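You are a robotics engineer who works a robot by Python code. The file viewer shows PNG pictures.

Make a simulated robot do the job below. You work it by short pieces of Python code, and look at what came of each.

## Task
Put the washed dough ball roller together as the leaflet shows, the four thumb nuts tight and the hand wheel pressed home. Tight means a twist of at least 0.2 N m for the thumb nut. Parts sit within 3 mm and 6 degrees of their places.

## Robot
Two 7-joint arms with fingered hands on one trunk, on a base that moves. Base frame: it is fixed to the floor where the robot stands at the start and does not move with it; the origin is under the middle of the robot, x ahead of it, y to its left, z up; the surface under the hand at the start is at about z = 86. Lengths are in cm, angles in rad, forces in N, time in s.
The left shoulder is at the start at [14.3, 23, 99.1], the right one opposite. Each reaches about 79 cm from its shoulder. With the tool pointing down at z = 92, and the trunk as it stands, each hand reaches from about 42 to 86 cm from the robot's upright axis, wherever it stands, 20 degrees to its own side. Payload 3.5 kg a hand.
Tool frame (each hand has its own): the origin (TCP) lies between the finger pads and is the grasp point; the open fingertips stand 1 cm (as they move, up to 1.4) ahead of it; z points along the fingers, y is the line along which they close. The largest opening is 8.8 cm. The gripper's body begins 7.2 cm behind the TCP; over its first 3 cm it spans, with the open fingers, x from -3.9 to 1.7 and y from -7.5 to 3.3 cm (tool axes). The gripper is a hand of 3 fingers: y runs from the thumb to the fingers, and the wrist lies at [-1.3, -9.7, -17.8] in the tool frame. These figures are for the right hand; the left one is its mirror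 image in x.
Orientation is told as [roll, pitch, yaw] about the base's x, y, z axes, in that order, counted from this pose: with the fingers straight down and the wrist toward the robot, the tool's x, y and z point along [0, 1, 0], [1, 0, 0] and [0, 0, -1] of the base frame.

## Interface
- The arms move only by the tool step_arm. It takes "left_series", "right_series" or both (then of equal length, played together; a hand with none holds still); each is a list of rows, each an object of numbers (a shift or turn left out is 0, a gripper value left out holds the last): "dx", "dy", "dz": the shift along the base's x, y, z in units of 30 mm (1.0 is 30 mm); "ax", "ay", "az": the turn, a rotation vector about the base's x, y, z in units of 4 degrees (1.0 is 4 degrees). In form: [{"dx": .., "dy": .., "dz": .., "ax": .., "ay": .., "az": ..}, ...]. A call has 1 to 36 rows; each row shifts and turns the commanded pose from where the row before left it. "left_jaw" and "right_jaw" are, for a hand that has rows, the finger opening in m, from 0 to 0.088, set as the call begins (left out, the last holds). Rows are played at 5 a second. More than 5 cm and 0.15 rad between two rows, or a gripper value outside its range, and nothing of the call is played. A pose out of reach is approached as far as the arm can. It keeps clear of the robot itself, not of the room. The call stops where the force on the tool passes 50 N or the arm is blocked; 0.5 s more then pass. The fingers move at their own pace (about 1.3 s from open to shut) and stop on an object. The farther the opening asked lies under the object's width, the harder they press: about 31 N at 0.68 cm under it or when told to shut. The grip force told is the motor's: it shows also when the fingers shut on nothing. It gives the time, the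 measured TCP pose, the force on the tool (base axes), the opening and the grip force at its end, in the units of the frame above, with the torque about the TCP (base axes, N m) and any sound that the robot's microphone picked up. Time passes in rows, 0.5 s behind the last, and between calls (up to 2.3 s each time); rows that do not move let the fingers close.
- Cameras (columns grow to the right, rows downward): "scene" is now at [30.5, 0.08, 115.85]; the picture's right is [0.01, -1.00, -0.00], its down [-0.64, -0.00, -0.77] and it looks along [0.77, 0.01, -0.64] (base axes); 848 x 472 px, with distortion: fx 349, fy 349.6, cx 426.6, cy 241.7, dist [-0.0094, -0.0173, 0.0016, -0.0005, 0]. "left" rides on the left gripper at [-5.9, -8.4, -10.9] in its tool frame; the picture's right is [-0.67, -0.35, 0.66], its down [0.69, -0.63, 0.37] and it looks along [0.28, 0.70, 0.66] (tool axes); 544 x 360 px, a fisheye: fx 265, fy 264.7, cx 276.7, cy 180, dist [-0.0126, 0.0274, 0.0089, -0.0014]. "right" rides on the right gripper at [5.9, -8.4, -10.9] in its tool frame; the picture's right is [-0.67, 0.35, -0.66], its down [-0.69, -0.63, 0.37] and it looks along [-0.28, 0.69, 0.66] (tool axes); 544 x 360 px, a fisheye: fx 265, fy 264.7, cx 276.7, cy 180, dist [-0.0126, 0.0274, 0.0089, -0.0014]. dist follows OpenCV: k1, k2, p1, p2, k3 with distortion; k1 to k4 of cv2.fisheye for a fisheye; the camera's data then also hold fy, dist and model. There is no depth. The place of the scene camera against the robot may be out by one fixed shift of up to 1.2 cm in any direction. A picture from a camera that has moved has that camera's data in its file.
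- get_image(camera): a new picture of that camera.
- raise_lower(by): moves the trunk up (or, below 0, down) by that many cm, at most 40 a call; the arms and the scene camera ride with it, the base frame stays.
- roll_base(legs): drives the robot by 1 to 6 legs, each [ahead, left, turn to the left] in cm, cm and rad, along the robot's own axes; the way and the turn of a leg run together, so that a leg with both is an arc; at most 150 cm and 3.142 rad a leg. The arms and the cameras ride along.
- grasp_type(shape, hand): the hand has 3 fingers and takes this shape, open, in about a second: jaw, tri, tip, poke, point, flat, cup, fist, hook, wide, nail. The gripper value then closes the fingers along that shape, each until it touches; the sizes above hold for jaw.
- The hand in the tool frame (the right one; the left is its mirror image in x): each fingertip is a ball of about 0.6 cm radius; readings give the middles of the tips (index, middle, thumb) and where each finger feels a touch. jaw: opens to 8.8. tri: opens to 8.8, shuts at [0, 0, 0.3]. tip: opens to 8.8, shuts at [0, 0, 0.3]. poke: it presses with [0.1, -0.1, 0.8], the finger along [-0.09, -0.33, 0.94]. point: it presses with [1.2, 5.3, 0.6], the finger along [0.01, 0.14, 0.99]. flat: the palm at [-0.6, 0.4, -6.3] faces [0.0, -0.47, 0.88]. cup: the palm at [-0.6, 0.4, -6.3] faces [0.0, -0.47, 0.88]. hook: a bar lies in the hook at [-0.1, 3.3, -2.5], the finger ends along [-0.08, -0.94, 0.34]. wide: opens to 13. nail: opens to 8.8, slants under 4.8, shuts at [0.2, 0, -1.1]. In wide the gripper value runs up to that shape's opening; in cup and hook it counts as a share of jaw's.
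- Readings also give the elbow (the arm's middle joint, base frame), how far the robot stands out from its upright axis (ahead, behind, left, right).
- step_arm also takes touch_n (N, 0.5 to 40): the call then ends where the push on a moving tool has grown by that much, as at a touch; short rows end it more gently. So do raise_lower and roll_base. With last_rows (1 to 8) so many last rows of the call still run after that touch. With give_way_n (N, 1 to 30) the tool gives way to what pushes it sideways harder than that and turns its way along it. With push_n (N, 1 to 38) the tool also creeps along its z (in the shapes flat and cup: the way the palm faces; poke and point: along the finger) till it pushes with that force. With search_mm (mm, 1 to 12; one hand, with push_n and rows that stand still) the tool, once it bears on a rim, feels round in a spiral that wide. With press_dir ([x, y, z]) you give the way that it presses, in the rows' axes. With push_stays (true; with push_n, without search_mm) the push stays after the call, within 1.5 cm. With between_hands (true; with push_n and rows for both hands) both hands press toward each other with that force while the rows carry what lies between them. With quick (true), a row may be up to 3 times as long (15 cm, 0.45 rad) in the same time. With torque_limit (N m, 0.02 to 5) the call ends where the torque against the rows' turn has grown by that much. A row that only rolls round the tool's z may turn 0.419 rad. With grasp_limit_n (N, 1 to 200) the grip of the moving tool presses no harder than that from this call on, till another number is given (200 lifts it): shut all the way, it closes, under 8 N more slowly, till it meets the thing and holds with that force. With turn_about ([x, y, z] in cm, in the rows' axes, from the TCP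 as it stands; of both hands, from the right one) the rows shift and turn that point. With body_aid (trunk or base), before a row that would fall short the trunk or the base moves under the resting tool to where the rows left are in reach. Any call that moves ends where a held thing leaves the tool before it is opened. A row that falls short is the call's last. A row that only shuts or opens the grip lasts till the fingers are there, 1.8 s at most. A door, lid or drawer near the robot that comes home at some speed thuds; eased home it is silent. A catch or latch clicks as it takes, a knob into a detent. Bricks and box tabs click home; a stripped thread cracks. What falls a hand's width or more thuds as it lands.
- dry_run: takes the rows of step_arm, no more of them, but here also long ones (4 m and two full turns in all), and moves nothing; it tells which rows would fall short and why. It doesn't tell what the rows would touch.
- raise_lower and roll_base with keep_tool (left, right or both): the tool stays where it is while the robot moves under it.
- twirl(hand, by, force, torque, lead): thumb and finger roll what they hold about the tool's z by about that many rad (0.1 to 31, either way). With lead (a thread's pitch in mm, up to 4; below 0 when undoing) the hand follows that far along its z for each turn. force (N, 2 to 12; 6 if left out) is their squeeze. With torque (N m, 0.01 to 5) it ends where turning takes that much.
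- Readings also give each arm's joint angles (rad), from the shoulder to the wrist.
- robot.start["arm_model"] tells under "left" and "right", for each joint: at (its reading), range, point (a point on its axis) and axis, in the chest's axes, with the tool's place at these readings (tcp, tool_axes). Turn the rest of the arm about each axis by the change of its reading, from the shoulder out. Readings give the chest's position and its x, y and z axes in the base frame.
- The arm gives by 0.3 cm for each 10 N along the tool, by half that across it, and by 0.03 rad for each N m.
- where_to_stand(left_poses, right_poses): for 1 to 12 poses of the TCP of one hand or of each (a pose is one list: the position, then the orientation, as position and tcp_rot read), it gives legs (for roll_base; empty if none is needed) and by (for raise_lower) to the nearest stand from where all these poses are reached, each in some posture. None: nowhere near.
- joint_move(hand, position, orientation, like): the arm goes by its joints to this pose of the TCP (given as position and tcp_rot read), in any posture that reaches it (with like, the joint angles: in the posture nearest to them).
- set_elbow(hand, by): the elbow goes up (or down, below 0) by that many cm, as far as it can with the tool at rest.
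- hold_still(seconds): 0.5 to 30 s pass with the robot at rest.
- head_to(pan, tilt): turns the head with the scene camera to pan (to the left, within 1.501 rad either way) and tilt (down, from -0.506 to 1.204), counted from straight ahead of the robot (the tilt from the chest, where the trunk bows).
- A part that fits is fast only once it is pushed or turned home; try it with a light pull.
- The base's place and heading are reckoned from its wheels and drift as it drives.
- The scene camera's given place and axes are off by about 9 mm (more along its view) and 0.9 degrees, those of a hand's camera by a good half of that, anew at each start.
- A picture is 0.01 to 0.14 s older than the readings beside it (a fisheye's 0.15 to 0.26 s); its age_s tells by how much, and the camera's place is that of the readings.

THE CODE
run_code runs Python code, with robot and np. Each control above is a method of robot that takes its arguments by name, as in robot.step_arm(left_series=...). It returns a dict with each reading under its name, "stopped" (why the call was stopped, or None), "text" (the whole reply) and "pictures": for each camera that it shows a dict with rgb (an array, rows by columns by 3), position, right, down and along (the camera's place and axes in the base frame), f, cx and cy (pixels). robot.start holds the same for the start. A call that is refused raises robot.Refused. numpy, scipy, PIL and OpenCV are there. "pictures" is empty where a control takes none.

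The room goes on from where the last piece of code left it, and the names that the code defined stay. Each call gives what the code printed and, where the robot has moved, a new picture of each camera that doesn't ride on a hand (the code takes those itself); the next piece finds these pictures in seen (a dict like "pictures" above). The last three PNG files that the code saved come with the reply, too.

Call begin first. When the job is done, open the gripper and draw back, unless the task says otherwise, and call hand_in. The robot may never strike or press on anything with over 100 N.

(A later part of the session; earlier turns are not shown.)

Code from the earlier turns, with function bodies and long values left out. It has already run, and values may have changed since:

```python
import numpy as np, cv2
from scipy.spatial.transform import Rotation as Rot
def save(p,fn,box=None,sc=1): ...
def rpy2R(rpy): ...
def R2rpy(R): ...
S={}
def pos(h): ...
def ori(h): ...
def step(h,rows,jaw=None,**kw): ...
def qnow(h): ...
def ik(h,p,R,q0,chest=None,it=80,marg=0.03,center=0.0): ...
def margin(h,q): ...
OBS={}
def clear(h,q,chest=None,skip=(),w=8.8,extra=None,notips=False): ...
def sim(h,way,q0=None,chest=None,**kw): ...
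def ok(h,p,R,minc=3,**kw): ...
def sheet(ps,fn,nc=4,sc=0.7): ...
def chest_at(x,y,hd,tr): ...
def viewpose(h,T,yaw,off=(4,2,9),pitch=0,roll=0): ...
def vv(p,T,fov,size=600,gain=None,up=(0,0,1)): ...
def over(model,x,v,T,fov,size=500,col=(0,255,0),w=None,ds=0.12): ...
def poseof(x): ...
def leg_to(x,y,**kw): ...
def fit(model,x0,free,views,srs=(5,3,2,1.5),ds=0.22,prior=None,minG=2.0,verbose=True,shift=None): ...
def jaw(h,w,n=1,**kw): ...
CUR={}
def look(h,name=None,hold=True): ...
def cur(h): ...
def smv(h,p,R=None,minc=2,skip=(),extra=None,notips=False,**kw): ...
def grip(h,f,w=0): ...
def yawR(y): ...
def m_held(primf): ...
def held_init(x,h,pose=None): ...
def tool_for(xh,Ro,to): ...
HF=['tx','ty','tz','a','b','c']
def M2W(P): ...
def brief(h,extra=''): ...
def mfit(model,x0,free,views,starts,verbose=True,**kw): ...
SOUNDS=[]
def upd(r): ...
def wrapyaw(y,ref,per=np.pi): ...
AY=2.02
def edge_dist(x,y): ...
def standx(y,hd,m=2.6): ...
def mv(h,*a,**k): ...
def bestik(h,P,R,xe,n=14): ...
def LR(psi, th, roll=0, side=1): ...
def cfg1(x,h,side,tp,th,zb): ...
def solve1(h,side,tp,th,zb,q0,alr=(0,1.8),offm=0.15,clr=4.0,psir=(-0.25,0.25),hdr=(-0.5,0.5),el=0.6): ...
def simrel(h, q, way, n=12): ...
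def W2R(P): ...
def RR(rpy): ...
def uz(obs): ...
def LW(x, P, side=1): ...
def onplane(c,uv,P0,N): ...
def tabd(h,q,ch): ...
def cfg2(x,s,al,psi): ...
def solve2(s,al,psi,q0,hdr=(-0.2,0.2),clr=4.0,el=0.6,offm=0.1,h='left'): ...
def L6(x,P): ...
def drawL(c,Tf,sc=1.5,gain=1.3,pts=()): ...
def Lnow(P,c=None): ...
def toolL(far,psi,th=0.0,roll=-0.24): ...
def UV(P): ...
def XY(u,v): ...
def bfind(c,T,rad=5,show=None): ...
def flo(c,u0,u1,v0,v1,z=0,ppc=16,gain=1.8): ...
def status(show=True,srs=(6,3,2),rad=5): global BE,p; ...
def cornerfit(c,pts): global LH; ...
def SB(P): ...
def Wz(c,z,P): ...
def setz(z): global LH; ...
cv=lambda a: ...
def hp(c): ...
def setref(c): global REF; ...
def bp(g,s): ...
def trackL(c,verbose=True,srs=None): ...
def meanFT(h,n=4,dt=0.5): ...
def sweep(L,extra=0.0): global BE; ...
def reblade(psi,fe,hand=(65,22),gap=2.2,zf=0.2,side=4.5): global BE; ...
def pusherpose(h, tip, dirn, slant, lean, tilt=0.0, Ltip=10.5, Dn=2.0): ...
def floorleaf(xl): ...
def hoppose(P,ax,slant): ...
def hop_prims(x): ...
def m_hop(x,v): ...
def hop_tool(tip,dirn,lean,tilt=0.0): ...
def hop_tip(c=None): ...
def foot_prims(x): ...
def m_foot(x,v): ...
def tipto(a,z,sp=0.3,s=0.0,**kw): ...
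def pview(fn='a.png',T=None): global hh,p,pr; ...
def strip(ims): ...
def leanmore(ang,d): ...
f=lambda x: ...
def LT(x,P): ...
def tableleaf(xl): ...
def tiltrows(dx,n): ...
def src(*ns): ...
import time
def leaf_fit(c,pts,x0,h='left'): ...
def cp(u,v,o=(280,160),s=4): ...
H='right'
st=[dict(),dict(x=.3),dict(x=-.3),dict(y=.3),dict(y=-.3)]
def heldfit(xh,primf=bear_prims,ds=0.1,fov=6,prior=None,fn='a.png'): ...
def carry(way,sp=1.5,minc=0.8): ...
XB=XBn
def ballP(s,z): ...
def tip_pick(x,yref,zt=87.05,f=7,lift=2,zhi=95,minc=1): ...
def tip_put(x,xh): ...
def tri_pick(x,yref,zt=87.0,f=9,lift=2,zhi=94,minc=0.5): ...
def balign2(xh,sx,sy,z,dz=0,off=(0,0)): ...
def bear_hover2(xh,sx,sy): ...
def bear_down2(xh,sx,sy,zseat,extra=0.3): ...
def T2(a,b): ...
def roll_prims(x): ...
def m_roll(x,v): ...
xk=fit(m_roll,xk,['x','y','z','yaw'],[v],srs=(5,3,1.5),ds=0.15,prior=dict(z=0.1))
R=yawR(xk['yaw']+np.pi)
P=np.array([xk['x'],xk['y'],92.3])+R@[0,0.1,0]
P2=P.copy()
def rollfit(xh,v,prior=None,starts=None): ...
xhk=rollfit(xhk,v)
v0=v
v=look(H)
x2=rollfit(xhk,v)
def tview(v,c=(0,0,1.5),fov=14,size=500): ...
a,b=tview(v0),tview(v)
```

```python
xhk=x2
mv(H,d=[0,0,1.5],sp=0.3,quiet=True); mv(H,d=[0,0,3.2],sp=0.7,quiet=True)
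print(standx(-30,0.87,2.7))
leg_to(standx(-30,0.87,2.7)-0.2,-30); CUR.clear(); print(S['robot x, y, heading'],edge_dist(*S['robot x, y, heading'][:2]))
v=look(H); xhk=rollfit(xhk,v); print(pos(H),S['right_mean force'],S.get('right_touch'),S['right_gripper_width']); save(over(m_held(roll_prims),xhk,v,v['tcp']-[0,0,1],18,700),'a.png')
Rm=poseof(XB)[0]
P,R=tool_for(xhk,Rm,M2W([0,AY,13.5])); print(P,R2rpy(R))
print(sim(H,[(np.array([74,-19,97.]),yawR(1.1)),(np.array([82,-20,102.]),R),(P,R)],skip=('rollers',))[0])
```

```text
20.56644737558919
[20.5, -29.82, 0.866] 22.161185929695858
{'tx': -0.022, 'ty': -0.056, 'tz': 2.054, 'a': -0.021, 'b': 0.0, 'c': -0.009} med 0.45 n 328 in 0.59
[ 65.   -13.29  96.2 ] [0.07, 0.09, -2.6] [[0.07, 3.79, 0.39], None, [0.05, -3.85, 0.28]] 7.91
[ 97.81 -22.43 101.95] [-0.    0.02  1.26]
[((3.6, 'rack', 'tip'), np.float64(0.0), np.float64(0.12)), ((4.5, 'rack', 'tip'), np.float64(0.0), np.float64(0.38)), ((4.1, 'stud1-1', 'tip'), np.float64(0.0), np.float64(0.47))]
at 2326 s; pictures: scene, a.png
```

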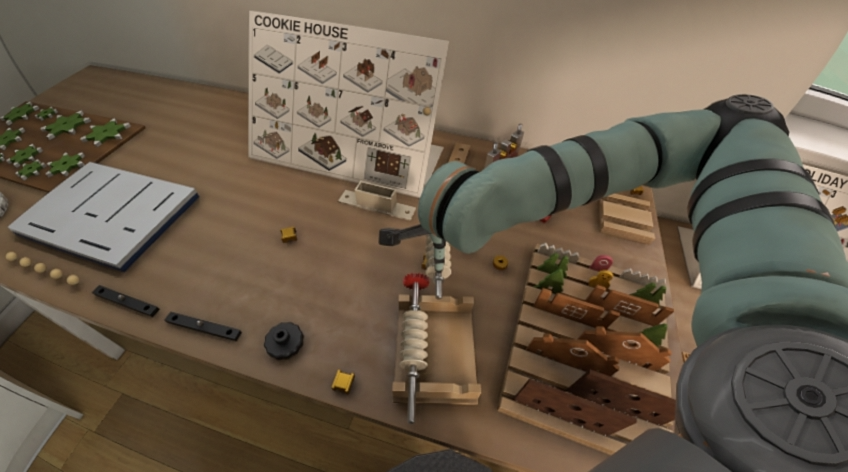

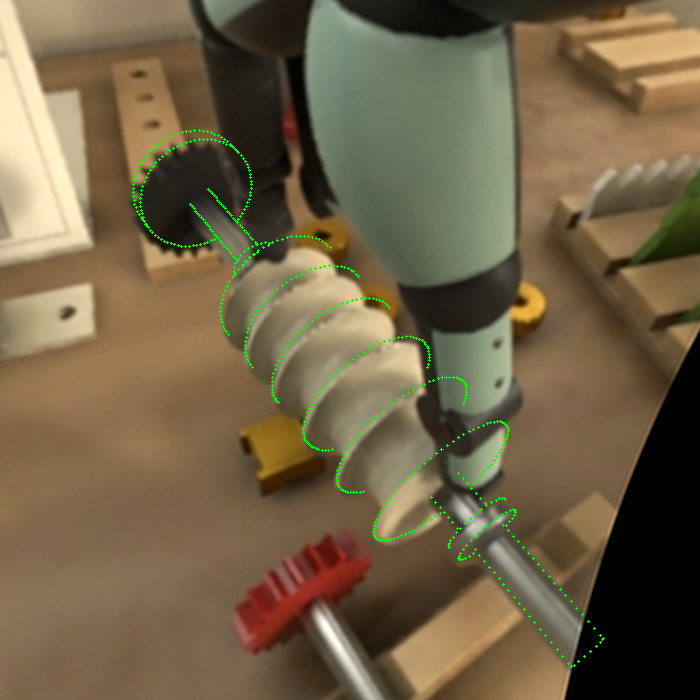

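```python
for st_ in (dict(),dict(tz=0.2),dict(tz=0.35),dict(tz=0.2,tx=0.2),dict(tz=0.2,ty=0.2),dict(tz=0.3,ty=-0.2)):
    y=mfit(m_held(roll_prims),xhk,HF,[v],[st_],srs=(4,2.5,1.5),ds=0.15,prior=dict(tx=.3,ty=.15,tz=0.4,a=.03,b=.01,c=.03))
print(S['right_fingertips'])
a,b=tview(v0),tview(v); sheet([a,b,np.clip(128+1*(a.astype(int)-b),0,255).astype('u1')],'a.png',3,1)
```

```text
{'tx': 0.046, 'ty': -0.078, 'tz': 2.333, 'a': -0.028, 'b': -0.0, 'c': -0.014} med 0.45 n 358 in 0.58
{'tx': 0.036, 'ty': -0.085, 'tz': 2.361, 'a': -0.02, 'b': -0.0, 'c': -0.016} med 0.55 n 370 in 0.53
{'tx': -0.015, 'ty': -0.079, 'tz': 2.425, 'a': -0.011, 'b': -0.0, 'c': -0.007} med 0.49 n 361 in 0.61
{'tx': 0.065, 'ty': -0.088, 'tz': 2.339, 'a': -0.022, 'b': -0.0, 'c': -0.019} med 0.52 n 388 in 0.53
{'tx': -0.017, 'ty': 0.112, 'tz': 2.563, 'a': -0.036, 'b': -0.0, 'c': -0.025} med 0.55 n 393 in 0.55
{'tx': -0.027, 'ty': -0.086, 'tz': 2.437, 'a': -0.009, 'b': -0.0, 'c': -0.007} med 0.43 n 366 in 0.63
[[0.16, 4.08, 0.44], [-0.7, -0.13, -4.98], [0.06, -4.31, 0.32]]
at 2326 s; pictures: a.png
```

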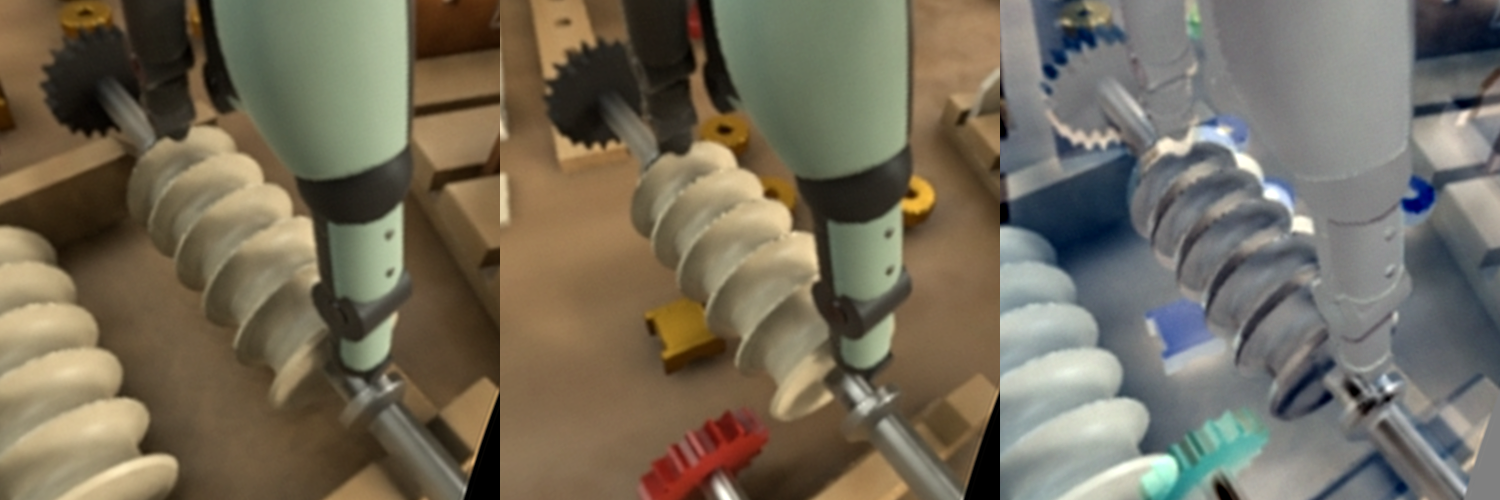

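```python
xhk=y
way=[(np.array([66,-7.5,96.0]),0.42),(np.array([63.5,-2,92.8]),0.55),(np.array([62,1,90.9]),0.62)]
print(sim(H,[(p,yawR(a)) for p,a in way],skip=('rollers',))[0])
from scipy.interpolate import CubicSpline
def smooth_rows(h,way,n):
    p0,R0_=cur(h); P=np.array([p0]+[w[0] for w in way]); Rs=[R0_]+[(yawR(w[1]) if np.ndim(w[1])==0 else w[1]) for w in way]
    RV=np.array([Rot.from_matrix(R@R0_.T).as_rotvec() for R in Rs])
    s=np.r_[0,np.cumsum(np.linalg.norm(np.diff(P,axis=0),axis=1)+10*np.linalg.norm(np.diff(RV,axis=0),axis=1))]; s/=s[-1]
    from scipy.interpolate import PchipInterpolator
    f=PchipInterpolator(s,np.c_[P,RV]); k=np.arange(n)+.5; vel=np.minimum(1,np.minimum(k,n-k)/5); t=np.r_[0,np.cumsum(vel)]/vel.sum(); Q=f(np.clip(t,0,1)); rows=[]
    for a,b in zip(Q[:-1],Q[1:]):
        d=(b[:3]-a[:3])/3; w=np.degrees((Rot.from_rotvec(b[3:])*Rot.from_rotvec(a[3:]).inv()).as_rotvec())/4
        rows.append(dict(dx=float(d[0]),dy=float(d[1]),dz=float(d[2]),ax=float(w[0]),ay=float(w[1]),az=float(w[2])))
    return rows,P[-1],Rs[-1]
rows,Pe,Re=smooth_rows(H,way,32)
print(robot.dry_run(right_series=rows)['text'])
```

```text
[((9.0, 'hop', 'tip'), np.float64(0.0), np.float64(0.2)), ((6.1, 'table', 'tip'), np.float64(0.0), np.float64(0.39)), ((4.2, 'table', 'tip'), np.float64(0.0), np.float64(0.56))]
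every row is in reach
right fingertips at the last pose, as now bent (base frame): [[65.3, 3.4, 90.5], [62.3, 0.2, 95.9], [58.6, -1.6, 90.6]]
at 2326 s; pictures: scene
```

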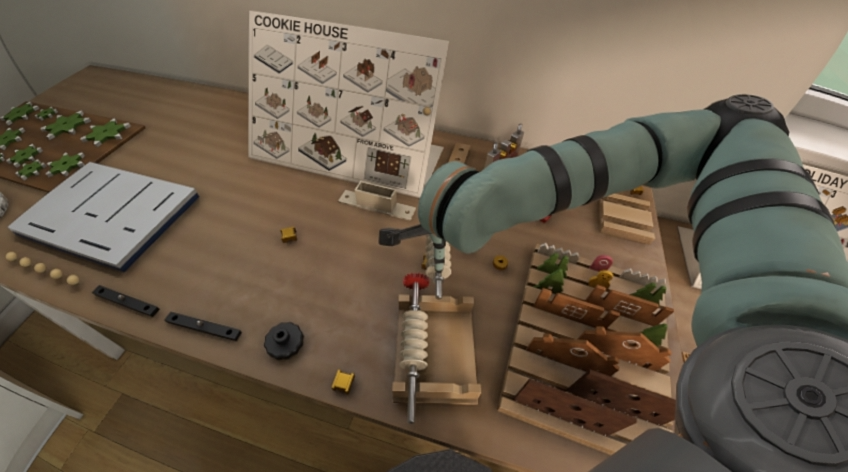

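```python
r=step(H,rows+[dict(dz=-0.1/3)]*4); CUR.pop(H,None); brief(H); print(S.get('right_touch'))
v=look(H); print(S['right_mean force']); xhk=rollfit(xhk,v,prior=dict(tx=.3,ty=.15,tz=0.4,a=.03,b=.01,c=.03),starts=[dict(),dict(tz=-.2),dict(tz=.2)]); save(over(m_held(roll_prims),xhk,v,v['tcp']-[0,0,1],18,700),'a.png')
```

```text
r p [61.84, 0.95, 90.46] r [-0.002, -0.006, 0.618] F [-0.3, -1.0, -3.6] T [-0.02, 0.01, 0.03] w 7.73 g 14.3 
[[-0.03, 3.8, 0.27], None, [-0.02, -3.9, 0.42]]
[0.03, 0.19, -2.77]
{'tx': -0.088, 'ty': -0.038, 'tz': 2.504, 'a': -0.017, 'b': -0.0, 'c': -0.004} med 0.38 n 368 in 0.72
at 2335 s; pictures: scene, a.png
```

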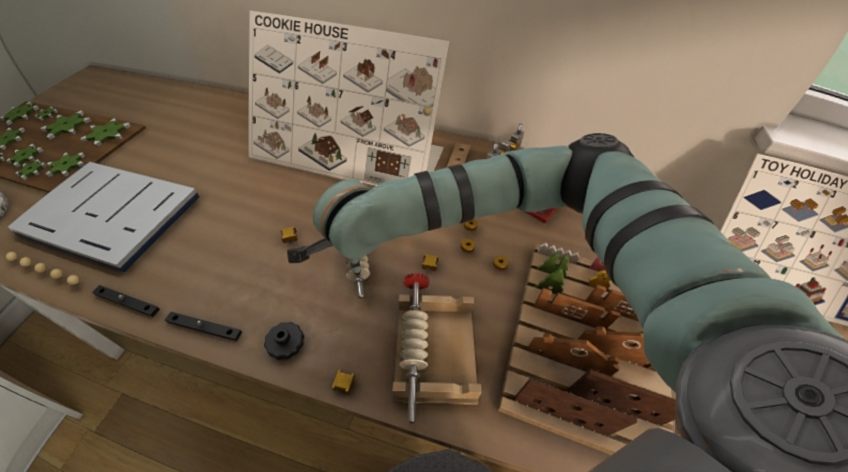

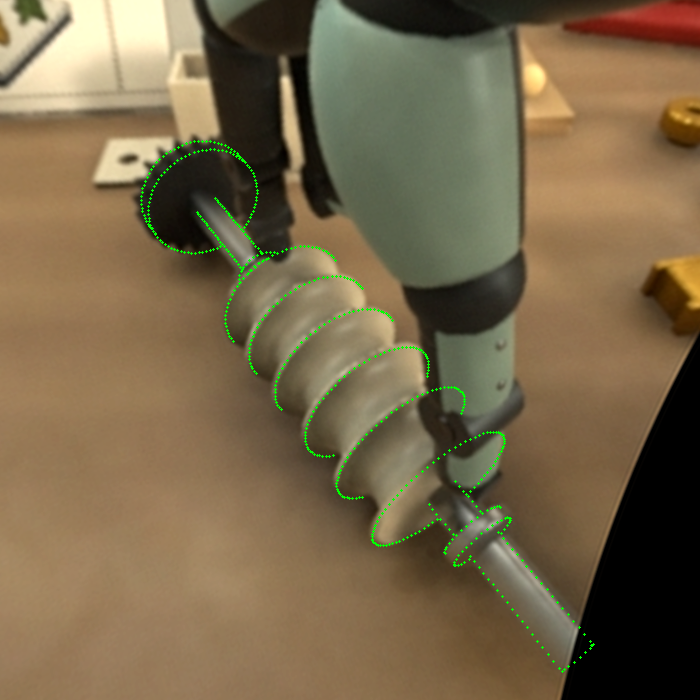

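```python
r=mv(H,d=[0,0,-0.7],sp=0.06,touch_n=2.5)
v=look(H); print(S['right_mean force'],S.get('right_touch'),S['right_fingertips'],pos(H)); xhk=rollfit(xhk,v,prior=dict(tx=.3,ty=.15,tz=0.4,a=.03,b=.01,c=.03),starts=[dict(),dict(tz=-.2),dict(tz=-.4)]); save(over(m_held(roll_prims),xhk,v,v['tcp']-[0,0,1],18,700),'a.png')
```

```text
r p [62.15, 0.93, 90.22] r [-0.002, -0.005, 0.618] F [-1.1, -0.8, -0.2] T [-0.07, 0.1, 0.02] w 7.75 g 13.8 STOP: stopped in row 7 (right hand): the force on the tool changed by as much as was asked
[-0.22, -0.07, -0.99] [[0.04, 3.72, 0.32], None, [-0.02, -4.06, 0.45]] [[-0.04, 4.07, 0.43], [-0.7, -0.13, -4.98], [0.06, -4.31, 0.32]] [62.15  0.93 90.22]
{'tx': 0.08, 'ty': -0.119, 'tz': 2.299, 'a': -0.024, 'b': -0.0, 'c': -0.022} med 0.46 n 403 in 0.61
at 2337 s; pictures: scene, a.png
```

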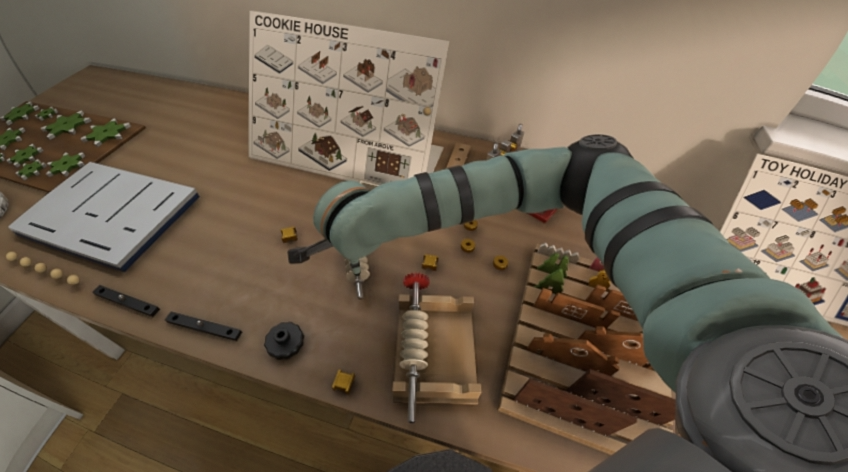

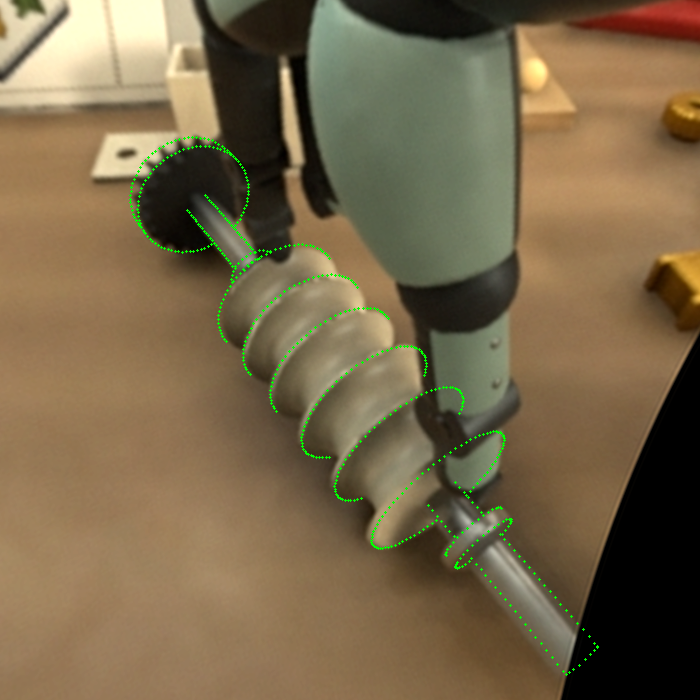

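```python
mv(H,d=[0,0,0.45],sp=0.15,quiet=True); v0=look(H); print(S['right_mean force'],S['right_fingertips'],S.get('right_touch'))
def gearz(v,xh):
    # height of the roller in the hand from a fit with x fixed
    y=mfit(m_held(roll_prims),xh,['ty','tz','a','c'],[v],[dict(),dict(tz=-.15),dict(tz=.15)],srs=(4,2.5,1.5),ds=0.15,prior=dict(ty=.1,a=.03,c=.03),verbose=False); return y
xhk=dict(xhk,tx=0.02); print(gearz(v0,xhk)['tz'])
ims=[tview(v0)]
for k in range(2):
    rows=[]
    for j in range(3): rows+=[dict(dx=-0.25,dy=0.35)]*3+[dict(dx=0.25,dy=-0.35)]*3+[dict(dz=0.15)]*2+[dict(dz=-0.15)]*2
    r=step(H,rows); CUR.pop(H,None); v=look(H); y=gearz(v,xhk); print(round(y['tz'],3),S['right_mean force'],S['right_fingertips'],S.get('right_touch'),S['right_gripper_width']); ims.append(tview(v))
sheet([ims[0],ims[2],np.clip(128+2*(ims[0].astype(int)-ims[2]),0,255).astype('u1')],'a.png',3,1)
```

```text
[1.55, 1.41, 7.07] [[0.04, 3.0, 0.5], [-0.7, -0.13, -4.98], [0.06, -2.8, 0.42]] [[0.01, 2.58, 0.43], None, [-0.03, -3.19, 1.07]]
2.660756283448908
2.317 [0.62, 0.53, 0.16] [[0.11, 0.71, 0.36], [-0.67, -0.31, -4.02], [-0.04, -0.46, 0.1]] [[-0.3, 0.67, 0.78], None, None] 0.0
2.292 [-0.55, 0.07, -0.27] [[0.29, -0.49, -0.08], [-0.73, -0.2, -4.86], [-0.38, 0.49, -0.23]] None 0.0
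at 2347 s; pictures: scene, a.png
```

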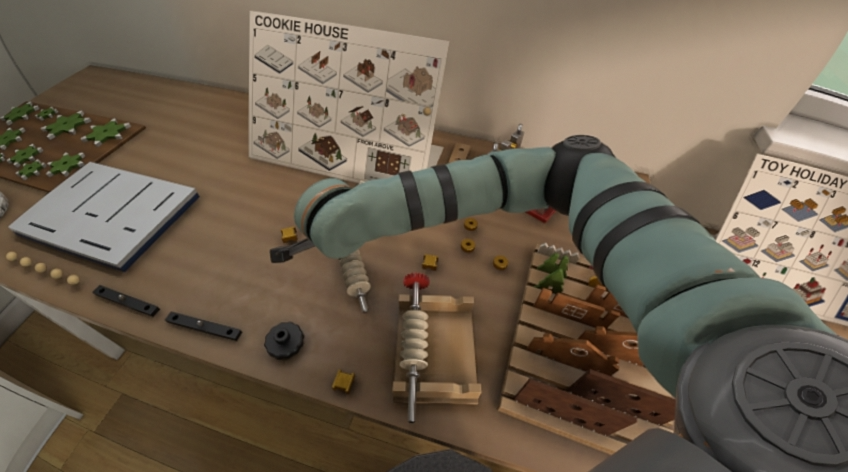

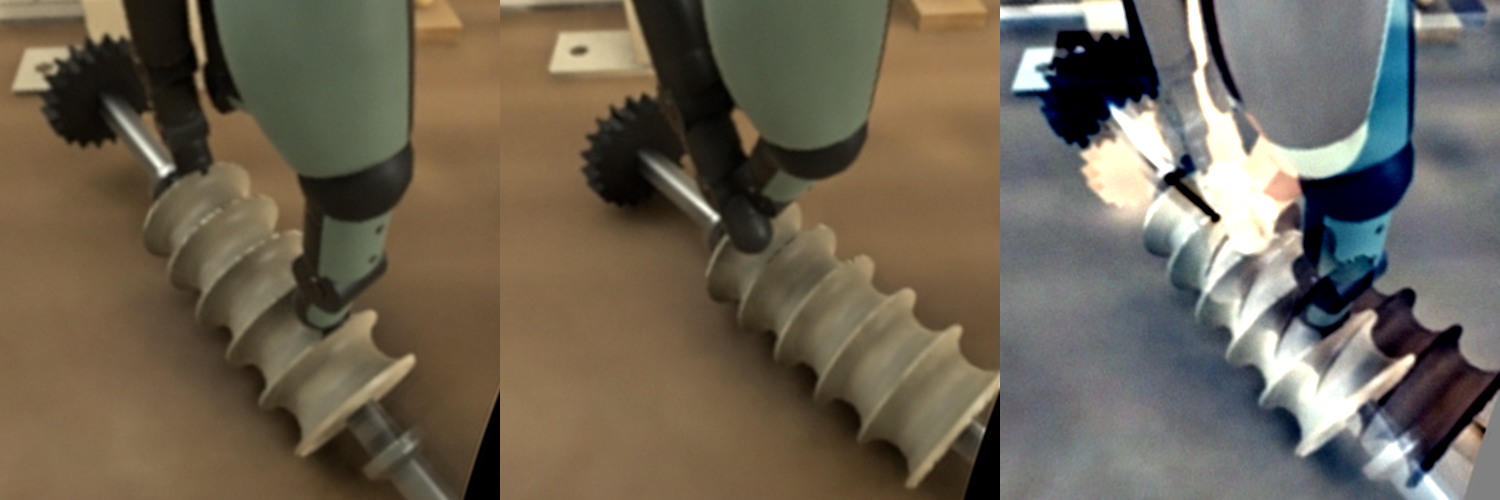

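```python
brief(H); print(SOUNDS[-3:])
mv(H,d=[0,0,5],sp=0.8,touch_n=4); jaw(H,5.5,n=5)
T=np.array([61,0,88.]); VK=[]
for yw,off in ((0.7,(5,6,11)),(1.7,(5,6,11))):
    P,R=viewpose('right',T,yw,off); o=ok(H,P,R,2); print(P,o)
    if o[0]: smv('right',P,R,minc=2,sp=2.5,quiet=True); VK.append(look('right'))
xk=mfit(m_roll,dict(xk,x=61,y=0,z=88.1,yaw=0.62-np.pi),['x','y','z','yaw','ry'] if 'ry' in xk else ['x','y','z','yaw'],VK,[dict(x=a,y=b) for a in (-1,0,1) for b in (-1,0,1)],srs=(8,4,2),ds=0.2)
sheet([over(m_roll,xk,v,T,26,700) for v in VK],'a.png',len(VK),1)
```

```text
r p [60.88, 2.55, 90.87] r [-0.002, -0.002, 0.614] F [-0.6, -0.2, -0.3] T [0.0, 0.03, -0.01] w 0.0 g 14.2 
[(842.2, 'heard: thud, thud'), (846.9, 'heard: thud')]
 r p [60.87, 2.57, 95.73] r [-0.002, -0.002, 0.614] F [-0.2, -0.6, 0.6] T [0.0, -0.02, 0.03] w 0.0 g 14.0 
[59.63 -7.69 99.  ] (True, ((4.7, 'rollers', 'tip'), np.float64(0.0), np.float64(0.17)), 'every row is in reach')
[66.73 -5.31 99.  ] (True, ((5.6, 'rollers', 'tip'), np.float64(0.0), np.float64(0.16)), 'every row is in reach')
{'x': 61.986, 'y': 1.345, 'z': 87.856, 'yaw': -2.5} med 0.59 n 686 in 0.51
at 2358 s; pictures: scene, a.png
```

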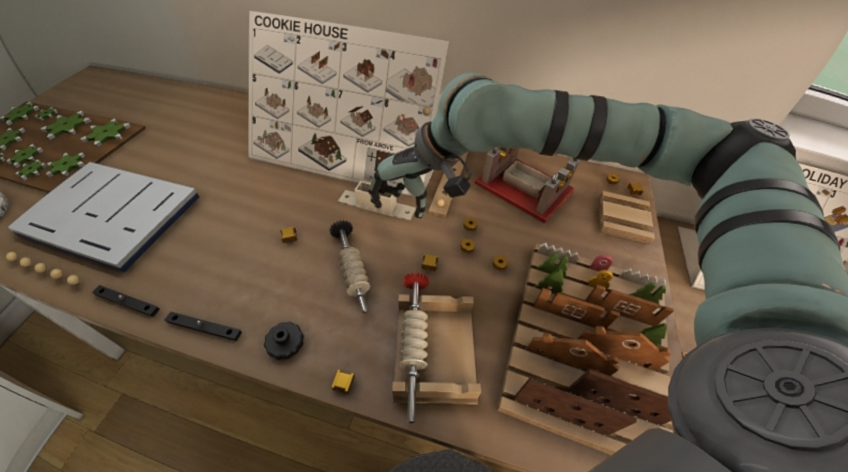

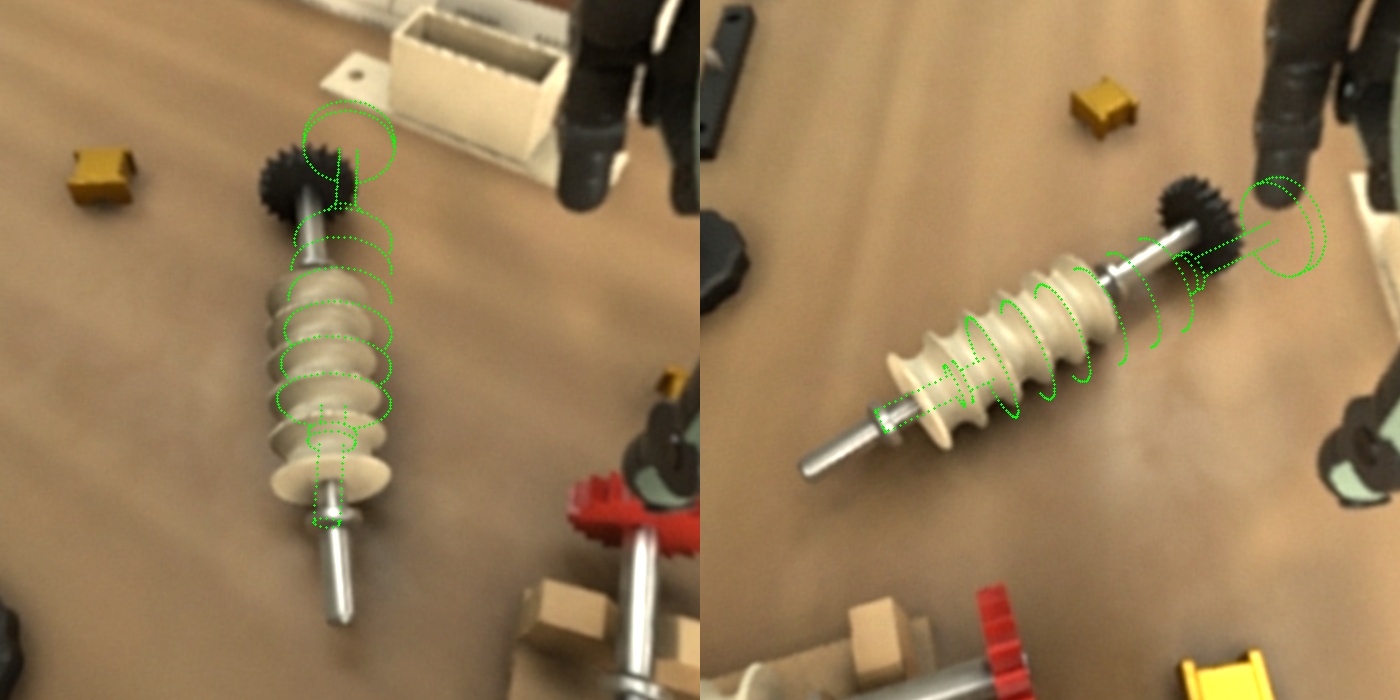

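```python
xk=mfit(m_roll,dict(xk,x=59.6,y=-0.3,z=88.1,yaw=0.75-np.pi),['x','y','z','yaw'],VK,[dict(x=a,y=b) for a in (-.5,0,.5) for b in (-.5,0,.5)],srs=(8,4,2),ds=0.2)
sheet([over(m_roll,xk,v,T,26,600) for v in VK],'a.png',len(VK),1)
OBS.pop('leaf1',None)
q0=qnow(H); t0=time.time()
def best_ik(h,P,R,ch,seeds,skip=(),w=4):
    best=None
    for s in seeds:
        q,e=ik(h,P,R,s,ch,it=60,center=0.2)
        sc=(e>0.15,-min(margin(h,q).min(),0.5) if e<=0.15 else e)
        if best is None or sc<best[0]: best=(sc,q,e)
    _,q,e=best; return q,round(float(e),1),round(float(margin(h,q).min()),2),clear(h,q,ch,skip=skip,w=w,notips=True)
seeds=[q0,np.array([1.0,1.2,-0.7,1.2,1.5,-1.2,0.7])]
for hd,by in ((0.87,-30),(0.87,-20),(0.5,-25),(0.5,-12),(0.5,0),(0.117,-15),(0.117,0),(0.117,10)):
  bx=standx(by,hd,2.7)
  for t in (14,22):
    ch=chest_at(bx,by,hd,t); out=[]
    for sy,yw,pt in ((1,-0.3,0),(1,-0.3,0.45),(-1,-0.3,-0.45),(-1,2.84,0.45)):
        q,e,m,cl=best_ik(H,M2W([0,sy*AY,7.0]),rpy2R([0,pt,yw]),ch,seeds,skip=('rollers',)); out.append((e,m,cl[0],cl[1][:5]))
    print(hd,round(bx,1),by,t,out)
print(time.time()-t0)
```

```text
{'x': 59.319, 'y': -0.069, 'z': 87.911, 'yaw': -2.38} med 0.46 n 955 in 0.61
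0.87 20.6 -30 14 [(0.0, 0.96, 3.5, 'rack'), (0.0, 0.75, 3.7, 'pl1'), (0.0, 0.47, 2.3, 'rack'), (0.0, 0.28, 3.3, 'rack')]
0.87 20.6 -30 22 [(0.0, 0.99, 4.1, 'stud1'), (0.0, 0.82, 3.7, 'pl1'), (0.0, 0.56, 3.6, 'stud1'), (0.0, 0.54, 3.7, 'pl-1')]
0.87 19.4 -20 14 [(0.0, 0.69, 4.0, 'rack'), (0.0, 0.72, 3.5, 'rack'), (0.0, 0.47, 3.6, 'stud1'), (0.0, 0.22, 3.1, 'rack')]
0.87 19.4 -20 22 [(0.0, 0.94, 4.1, 'stud1'), (0.0, 0.84, 3.7, 'pl1'), (0.0, 0.56, 3.6, 'stud1'), (0.0, 0.53, 3.7, 'pl-1')]
0.5 19.5 -25 14 [(0.0, 1.03, 3.8, 'rack'), (0.2, 0.16, 3.6, 'pl1'), (0.0, 0.7, -1.2, 'rack'), (0.1, 0.16, 3.8, 'pl-1')]
0.5 19.5 -25 22 [(0.0, 0.85, 4.1, 'stud1'), (3.3, 0.35, 1.6, 'pl1'), (0.0, 0.91, 2.1, 'rack'), (3.6, 0.03, 2.5, 'pl1')]
0.5 17.9 -12 14 [(0.0, 1.18, 3.7, 'rack'), (0.0, 0.42, 3.7, 'pl1'), (0.0, 0.7, 1.2, 'rack'), (0.0, 0.38, 3.7, 'pl-1')]
0.5 17.9 -12 22 [(0.0, 1.03, 4.1, 'stud1'), (2.3, 0.33, 2.7, 'pl1'), (0.0, 0.92, 3.6, 'stud1'), (1.8, 0.38, 3.2, 'pl1')]
0.5 16.5 0 14 [(0.0, 1.07, 4.1, 'stud1'), (1.5, 0.36, 3.1, 'pl1'), (0.0, 0.72, 3.6, 'stud1'), (0.0, 0.33, 3.7, 'pl-1')]
0.5 16.5 0 22 [(0.0, 0.95, 4.1, 'stud1'), (3.8, 0.33, 2.9, 'pl1'), (0.0, 0.92, 3.6, 'stud1'), (2.7, 0.4, 3.1, 'pl1')]
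0.117 20.6 -15 14 [(0.0, 0.73, 4.1, 'stud1'), (4.9, 0.42, 0.6, 'pl1'), (0.0, 1.0, -1.7, 'rack'), (5.6, 0.32, 1.2, 'pl1')]
0.117 20.6 -15 22 [(1.2, 0.33, 3.3, 'stud1'), (8.1, 0.33, -0.8, 'pl1'), (0.0, 0.88, 2.7, 'rack'), (7.0, 0.43, 2.5, 'stud1')]
0.117 18.9 0 14 [(0.0, 0.79, 4.0, 'rack'), (5.2, 0.15, 2.2, 'pl1'), (0.0, 0.96, -1.4, 'rack'), (6.4, 0.33, 0.9, 'pl1')]
0.117 18.9 0 22 [(0.6, 0.26, 3.9, 'stud1'), (8.4, 0.13, 1.2, 'pl1'), (0.0, 1.19, 2.6, 'rack'), (8.3, 0.03, 3.7, 'pl1')]
0.117 17.7 10 14 [(0.0, 0.53, 4.1, 'stud1'), (7.4, 0.13, 2.5, 'pl1'), (0.0, 1.04, -0.5, 'rack'), (8.3, 0.35, 2.0, 'pl1')]
0.117 17.7 10 22 [(2.6, 0.03, 3.6, 'pl1'), (10.3, 0.13, 2.1, 'pl1'), (0.0, 1.17, 3.5, 'rack'), (10.3, 0.03, 5.1, 'stud1')]
8.647498846054077
at 2358 s; pictures: a.png
```

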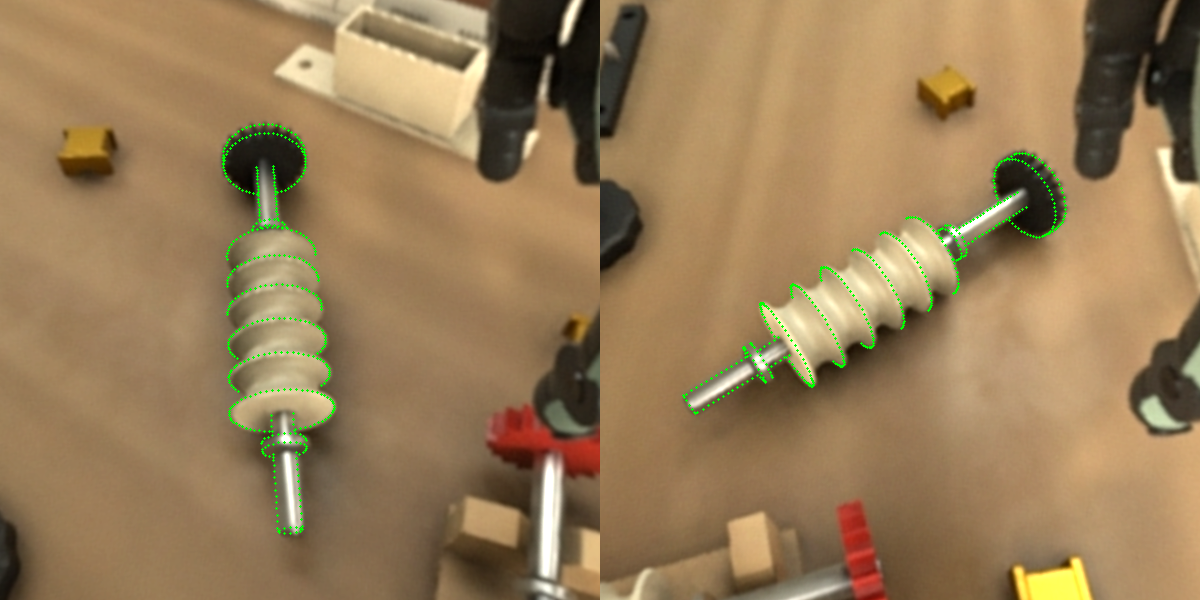

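```python
def rollR(x,pt=0): return rpy2R([0,pt,wrapyaw(x['yaw']-np.pi/2,2.3,2*np.pi)])
print(R2rpy(rollR(xk)))
jaw(H,4.6,n=4)
R=rollR(xk); smv(H,[xk['x'],xk['y'],97],R,sp=2,quiet=True,minc=1); smv(H,[xk['x'],xk['y'],92.0],R,sp=1,quiet=True,minc=1)
v=look(H); xk=fit(m_roll,xk,['x','y','z','yaw'],[v],srs=(5,3,1.5),ds=0.15,prior=dict(z=0.1)); save(over(m_roll,xk,v,[xk['x'],xk['y'],89],24,800),'a.png'); print(S['right_fingertips'],pos(H),margin(H,qnow(H)))
```

```text
[0.   0.   2.33]
{'x': 59.35, 'y': -0.131, 'z': 87.98, 'yaw': -2.373} med 0.60 n 414 in 0.50 
[[-0.03, 2.9, 0.4], [-0.67, -0.29, -3.88], [-0.04, -3.04, 0.36]] [59.55 -0.33 92.03] [1.89 1.31 1.58 0.82 0.87 1.64 2.71]
at 2363 s; pictures: scene, a.png
```

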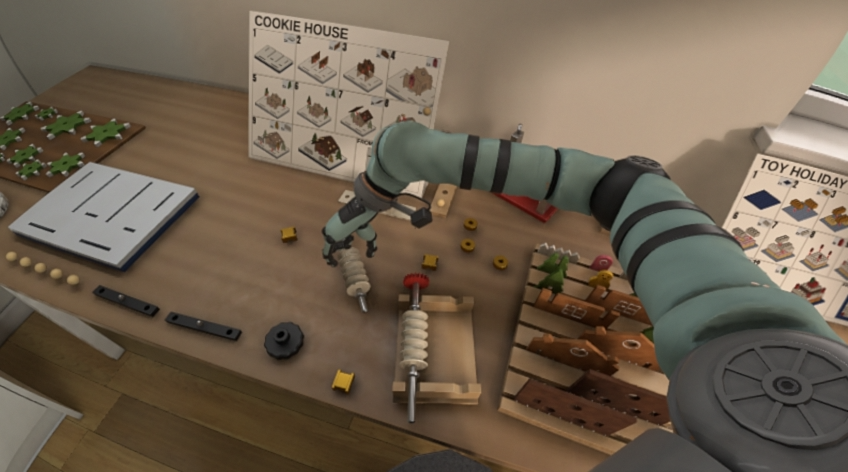

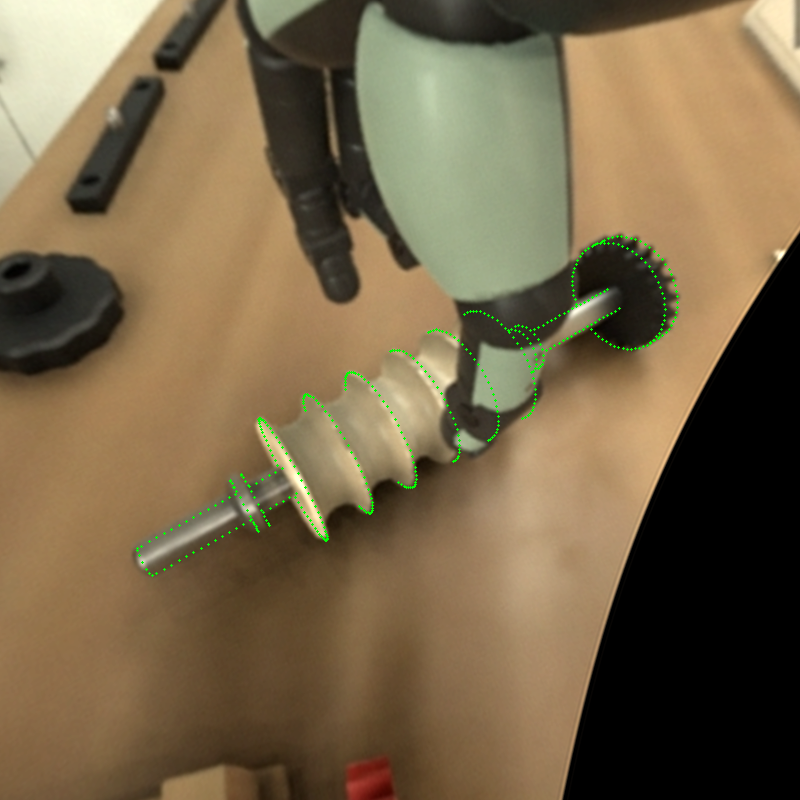

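```python
F0,T0=meanFT(H,6); print(F0,T0)
R=rollR(xk); P=np.array([xk['x'],xk['y'],87.9])+R@[0.03,0.08,0]
mv(H,P+[0,0,2.5],R,sp=0.6,quiet=True); r=mv(H,P,R,sp=0.25,touch_n=2.5)
if not r['stopped']:
    xhk=held_init(xk,H); grip(H,16); print(S.get('right_touch'),S['right_mean force'])
    mv(H,d=[0,0,0.7],sp=0.1,quiet=True); F1,T1=meanFT(H,6); print(F1,T1,(T1-T0)@ori(H),S.get('right_touch'),S['right_fingertips'])
    v=look(H); PRR=dict(tx=.3,ty=.2,tz=0.3,a=.01,b=.15,c=.1)
    xhk=rollfit(xhk,v,prior=PRR,starts=[dict(),dict(b=.05),dict(b=-.05),dict(c=.05),dict(c=-.05)]); save(over(m_held(roll_prims),xhk,v,v['tcp'],22,800),'a.png')
```

```text
[ 0.   -0.11  0.15] [-0.   -0.01 -0.  ]
 r p [59.39, -0.01, 88.0] r [-0.004, 0.0, 2.332] F [0.0, -0.5, 0.2] T [0.0, -0.03, -0.01] w 4.59 g 0.1 
 r p [59.41, -0.0, 87.96] r [-0.002, 0.0, 2.332] F [-0.4, 0.4, 0.2] T [0.04, -0.04, 0.0] w 3.23 g 15.8 
   tips [[0.11, 2.08, 0.29], [-0.71, -0.19, -4.85], [0.03, -2.32, 0.22]]
[[0.18, 1.73, 0.13], None, [0.16, -1.98, 0.14]] [-0.19, 0.23, 0.05]
[ 0.03 -0.06 -2.59] [-0.01  0.01  0.01] [-0.01  0.02 -0.01] [[0.16, 1.8, 0.11], None, [0.19, -1.96, 0.19]] [[0.11, 2.08, 0.29], [-0.71, -0.19, -4.85], [0.15, -2.27, 0.23]]
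{'tx': -0.031, 'ty': 0.082, 'tz': 0.261, 'a': -0.0, 'b': 0.046, 'c': 0.026} med 0.53 n 317 in 0.54
at 2378 s; pictures: scene, a.png
```

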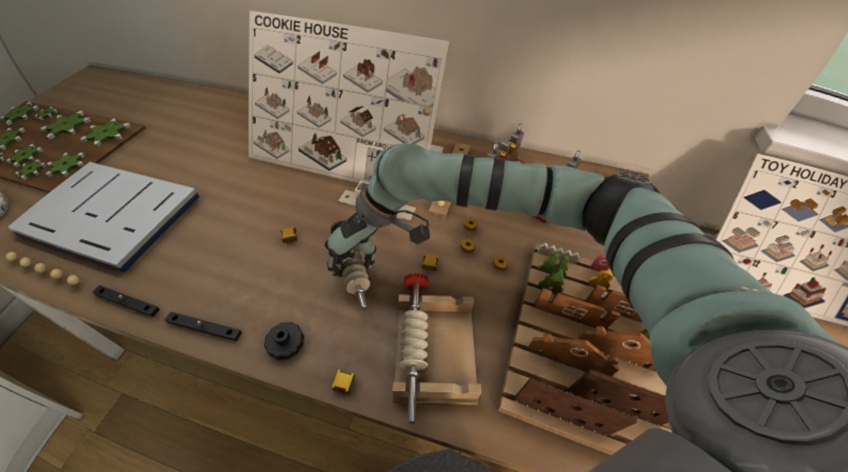

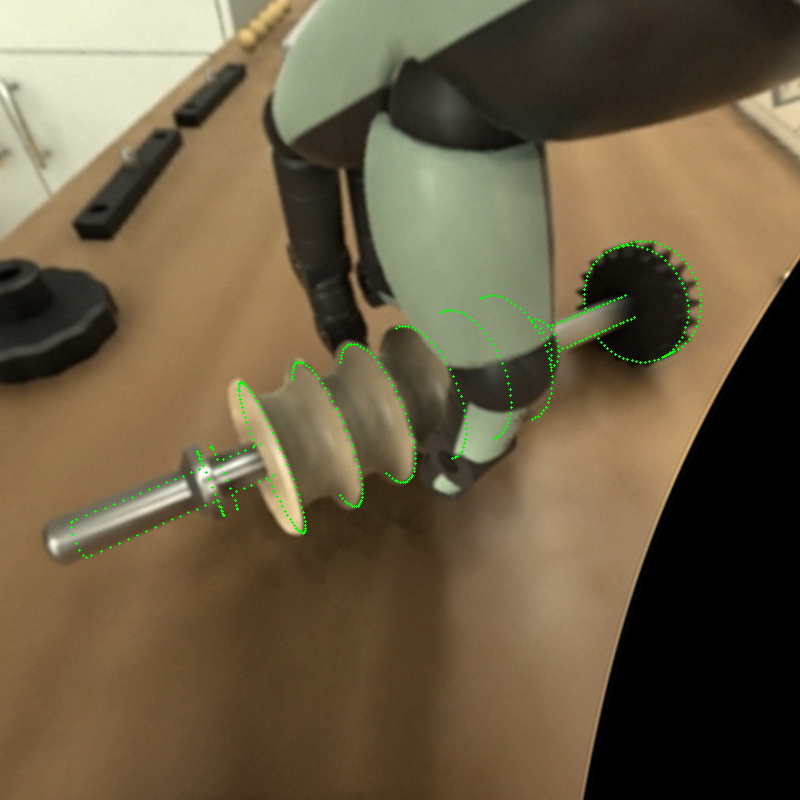

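```python
r=mv(H,d=[0,0,-1.0],sp=0.1,touch_n=3.0); jaw(H,5.2,n=4); CUR.pop(H,None); mv(H,d=[0,0,4.2],sp=0.6,quiet=True)
upd(robot.grasp_type(shape='tri',hand=H)); jaw(H,5.0,n=4)
v=look(H); xk=mfit(m_roll,xk,['x','y','z','yaw'],[v],st,srs=(5,3,1.5),ds=0.15,prior=dict(z=0.1)); save(over(m_roll,xk,v,[xk['x'],xk['y'],89],24,600),'b.png')
R=rollR(xk); P=np.array([xk['x'],xk['y'],87.55])+R@[-0.7,0.08,0]
mv(H,P+[0,0,3],R,sp=0.6,quiet=True); r=mv(H,P,R,sp=0.25,touch_n=2.5)
if not r['stopped']:
    xhk=held_init(xk,H); grip(H,16); print(S.get('right_touch'),S['right_mean force'])
    mv(H,d=[0,0,0.8],sp=0.1,quiet=True); F1,T1=meanFT(H,4); print(F1,T1,(T1-T0)@ori(H),S.get('right_touch'),S['right_fingertips'])
    v=look(H); v0=v
    xhk=rollfit(xhk,v,prior=PRR,starts=[dict(),dict(b=.05),dict(b=-.05),dict(c=.05),dict(c=-.05),dict(tz=-.2),dict(tx=.2)]); save(over(m_held(roll_prims),xhk,v,v['tcp'],22,800),'a.png')
```

```text
r p [59.29, -0.09, 87.76] r [-0.004, 0.0, 2.332] F [0.0, 0.0, 0.1] T [-0.03, -0.03, 0.02] w 3.23 g 15.6 
{'x': 59.105, 'y': -0.151, 'z': 87.985, 'yaw': -2.393} med 0.45 n 394 in 0.63
 r p [59.52, 0.18, 87.55] r [-0.002, -0.001, 2.327] F [0.6, 0.0, 0.5] T [0.0, -0.02, 0.0] w 4.98 g 0.1 
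 r p [59.5, 0.17, 87.57] r [-0.002, -0.001, 2.327] F [0.1, -0.4, 0.7] T [-0.01, 0.0, -0.02] w 2.95 g 16.0 
   tips [[0.68, 1.92, 0.29], [-0.82, 2.06, 0.29], [0.04, -2.32, 0.3]]
[[0.66, 1.74, 0.23], [-0.82, 1.78, 0.21], [0.01, -1.98, 0.2]] [-0.37, 0.3, -0.21]
[ 0.19 -0.02 -2.68] [0.   0.01 0.02] [-0.01  0.02 -0.02] [[0.75, 1.65, 0.25], [-0.83, 1.69, 0.14], [0.05, -1.97, 0.22]] [[0.68, 1.92, 0.29], [-0.82, 2.06, 0.29], [0.04, -2.32, 0.3]]
{'tx': 0.656, 'ty': 0.018, 'tz': -0.442, 'a': 0.0, 'b': 0.008, 'c': 0.041} med 0.38 n 298 in 0.71
at 2398 s; pictures: scene, b.png, a.png
```

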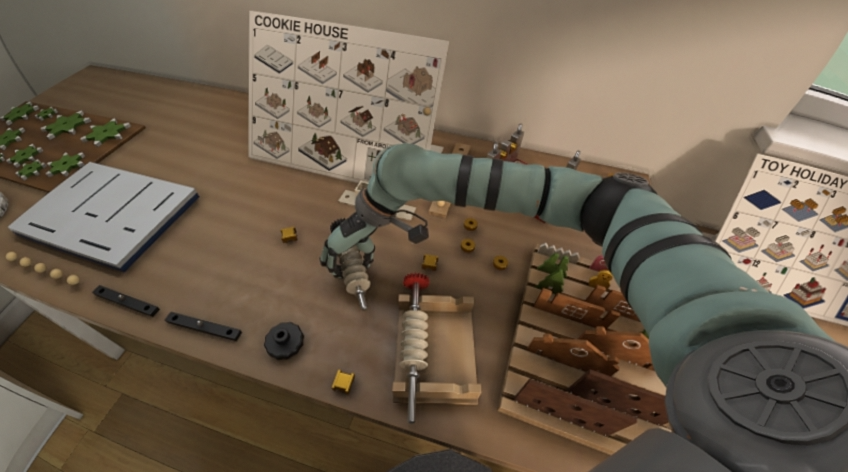

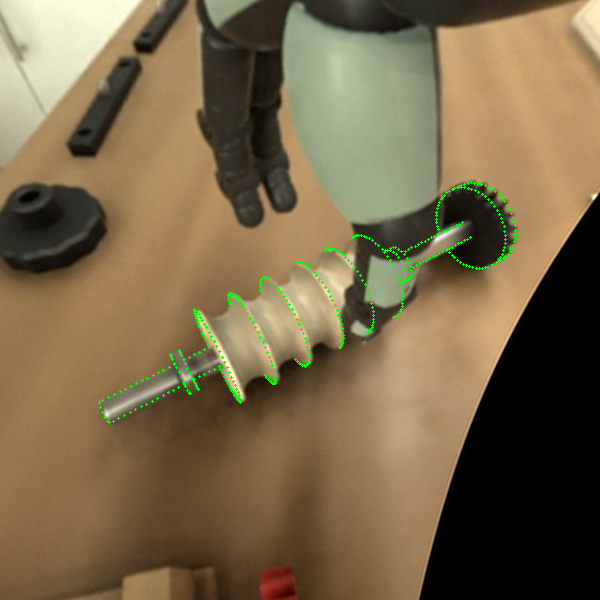

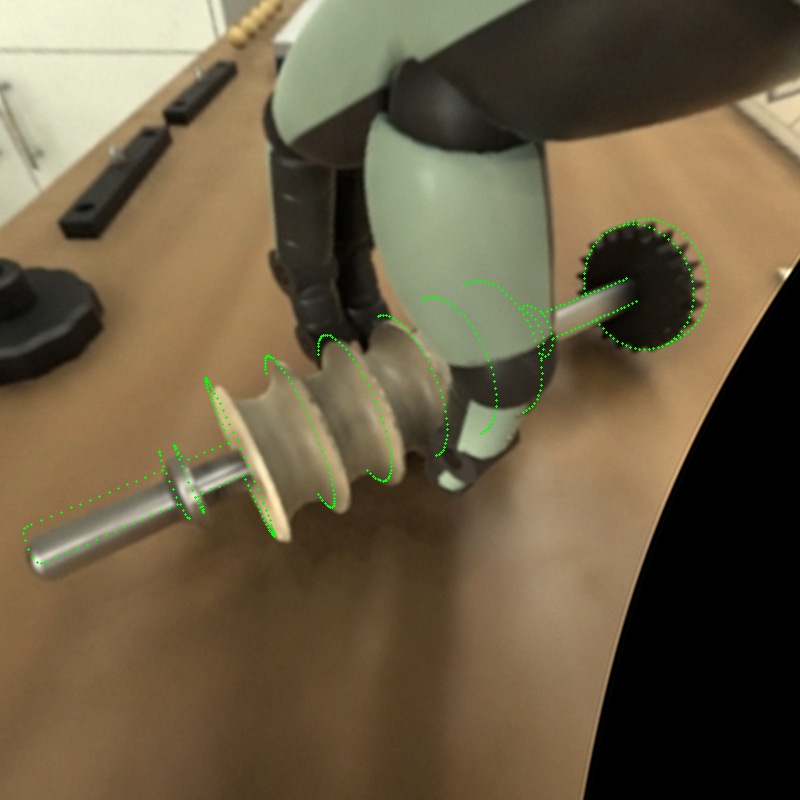

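```python
def tview(v,c=(0,0,0.3),fov=20,size=500):
    return vv(v,v['tcp']+v['Rt']@np.array(c,float),fov,size,up=-v['Rt'][:,2],gain=1.2)['rgb']
ims=[tview(v0)]
for k in range(2):
    rows=[]
    for j in range(3): rows+=[dict(dx=-0.25,dy=0.35)]*3+[dict(dx=0.25,dy=-0.35)]*3+[dict(dz=0.15)]*2+[dict(dz=-0.15)]*2
    r=step(H,rows); CUR.pop(H,None); v=look(H); print(S['right_mean force'],S['right_fingertips'],S.get('right_touch'),S['right_gripper_width']); ims.append(tview(v))
    if r['stopped'] or S['right_gripper_width']<2: break
sheet([ims[0],ims[-1],np.clip(128+2*(ims[0].astype(int)-ims[-1]),0,255).astype('u1')],'a.png',3,1)
```

```text
[0.05, -0.14, -2.73] [[0.77, 2.06, 0.27], [-0.68, 2.12, 0.35], [-0.05, -2.34, 0.28]] [[0.75, 1.68, 0.22], [-0.74, 1.68, 0.35], [-0.03, -1.94, 0.2]] 2.84
[0.16, -0.48, -2.35] [[0.77, 2.06, 0.27], [-0.71, 1.97, 0.34], [0.14, -2.28, 0.31]] [[0.74, 1.67, 0.16], [-0.65, 1.73, 0.28], [0.03, -2.06, 0.13]] 2.85
at 2412 s; pictures: scene, a.png
```

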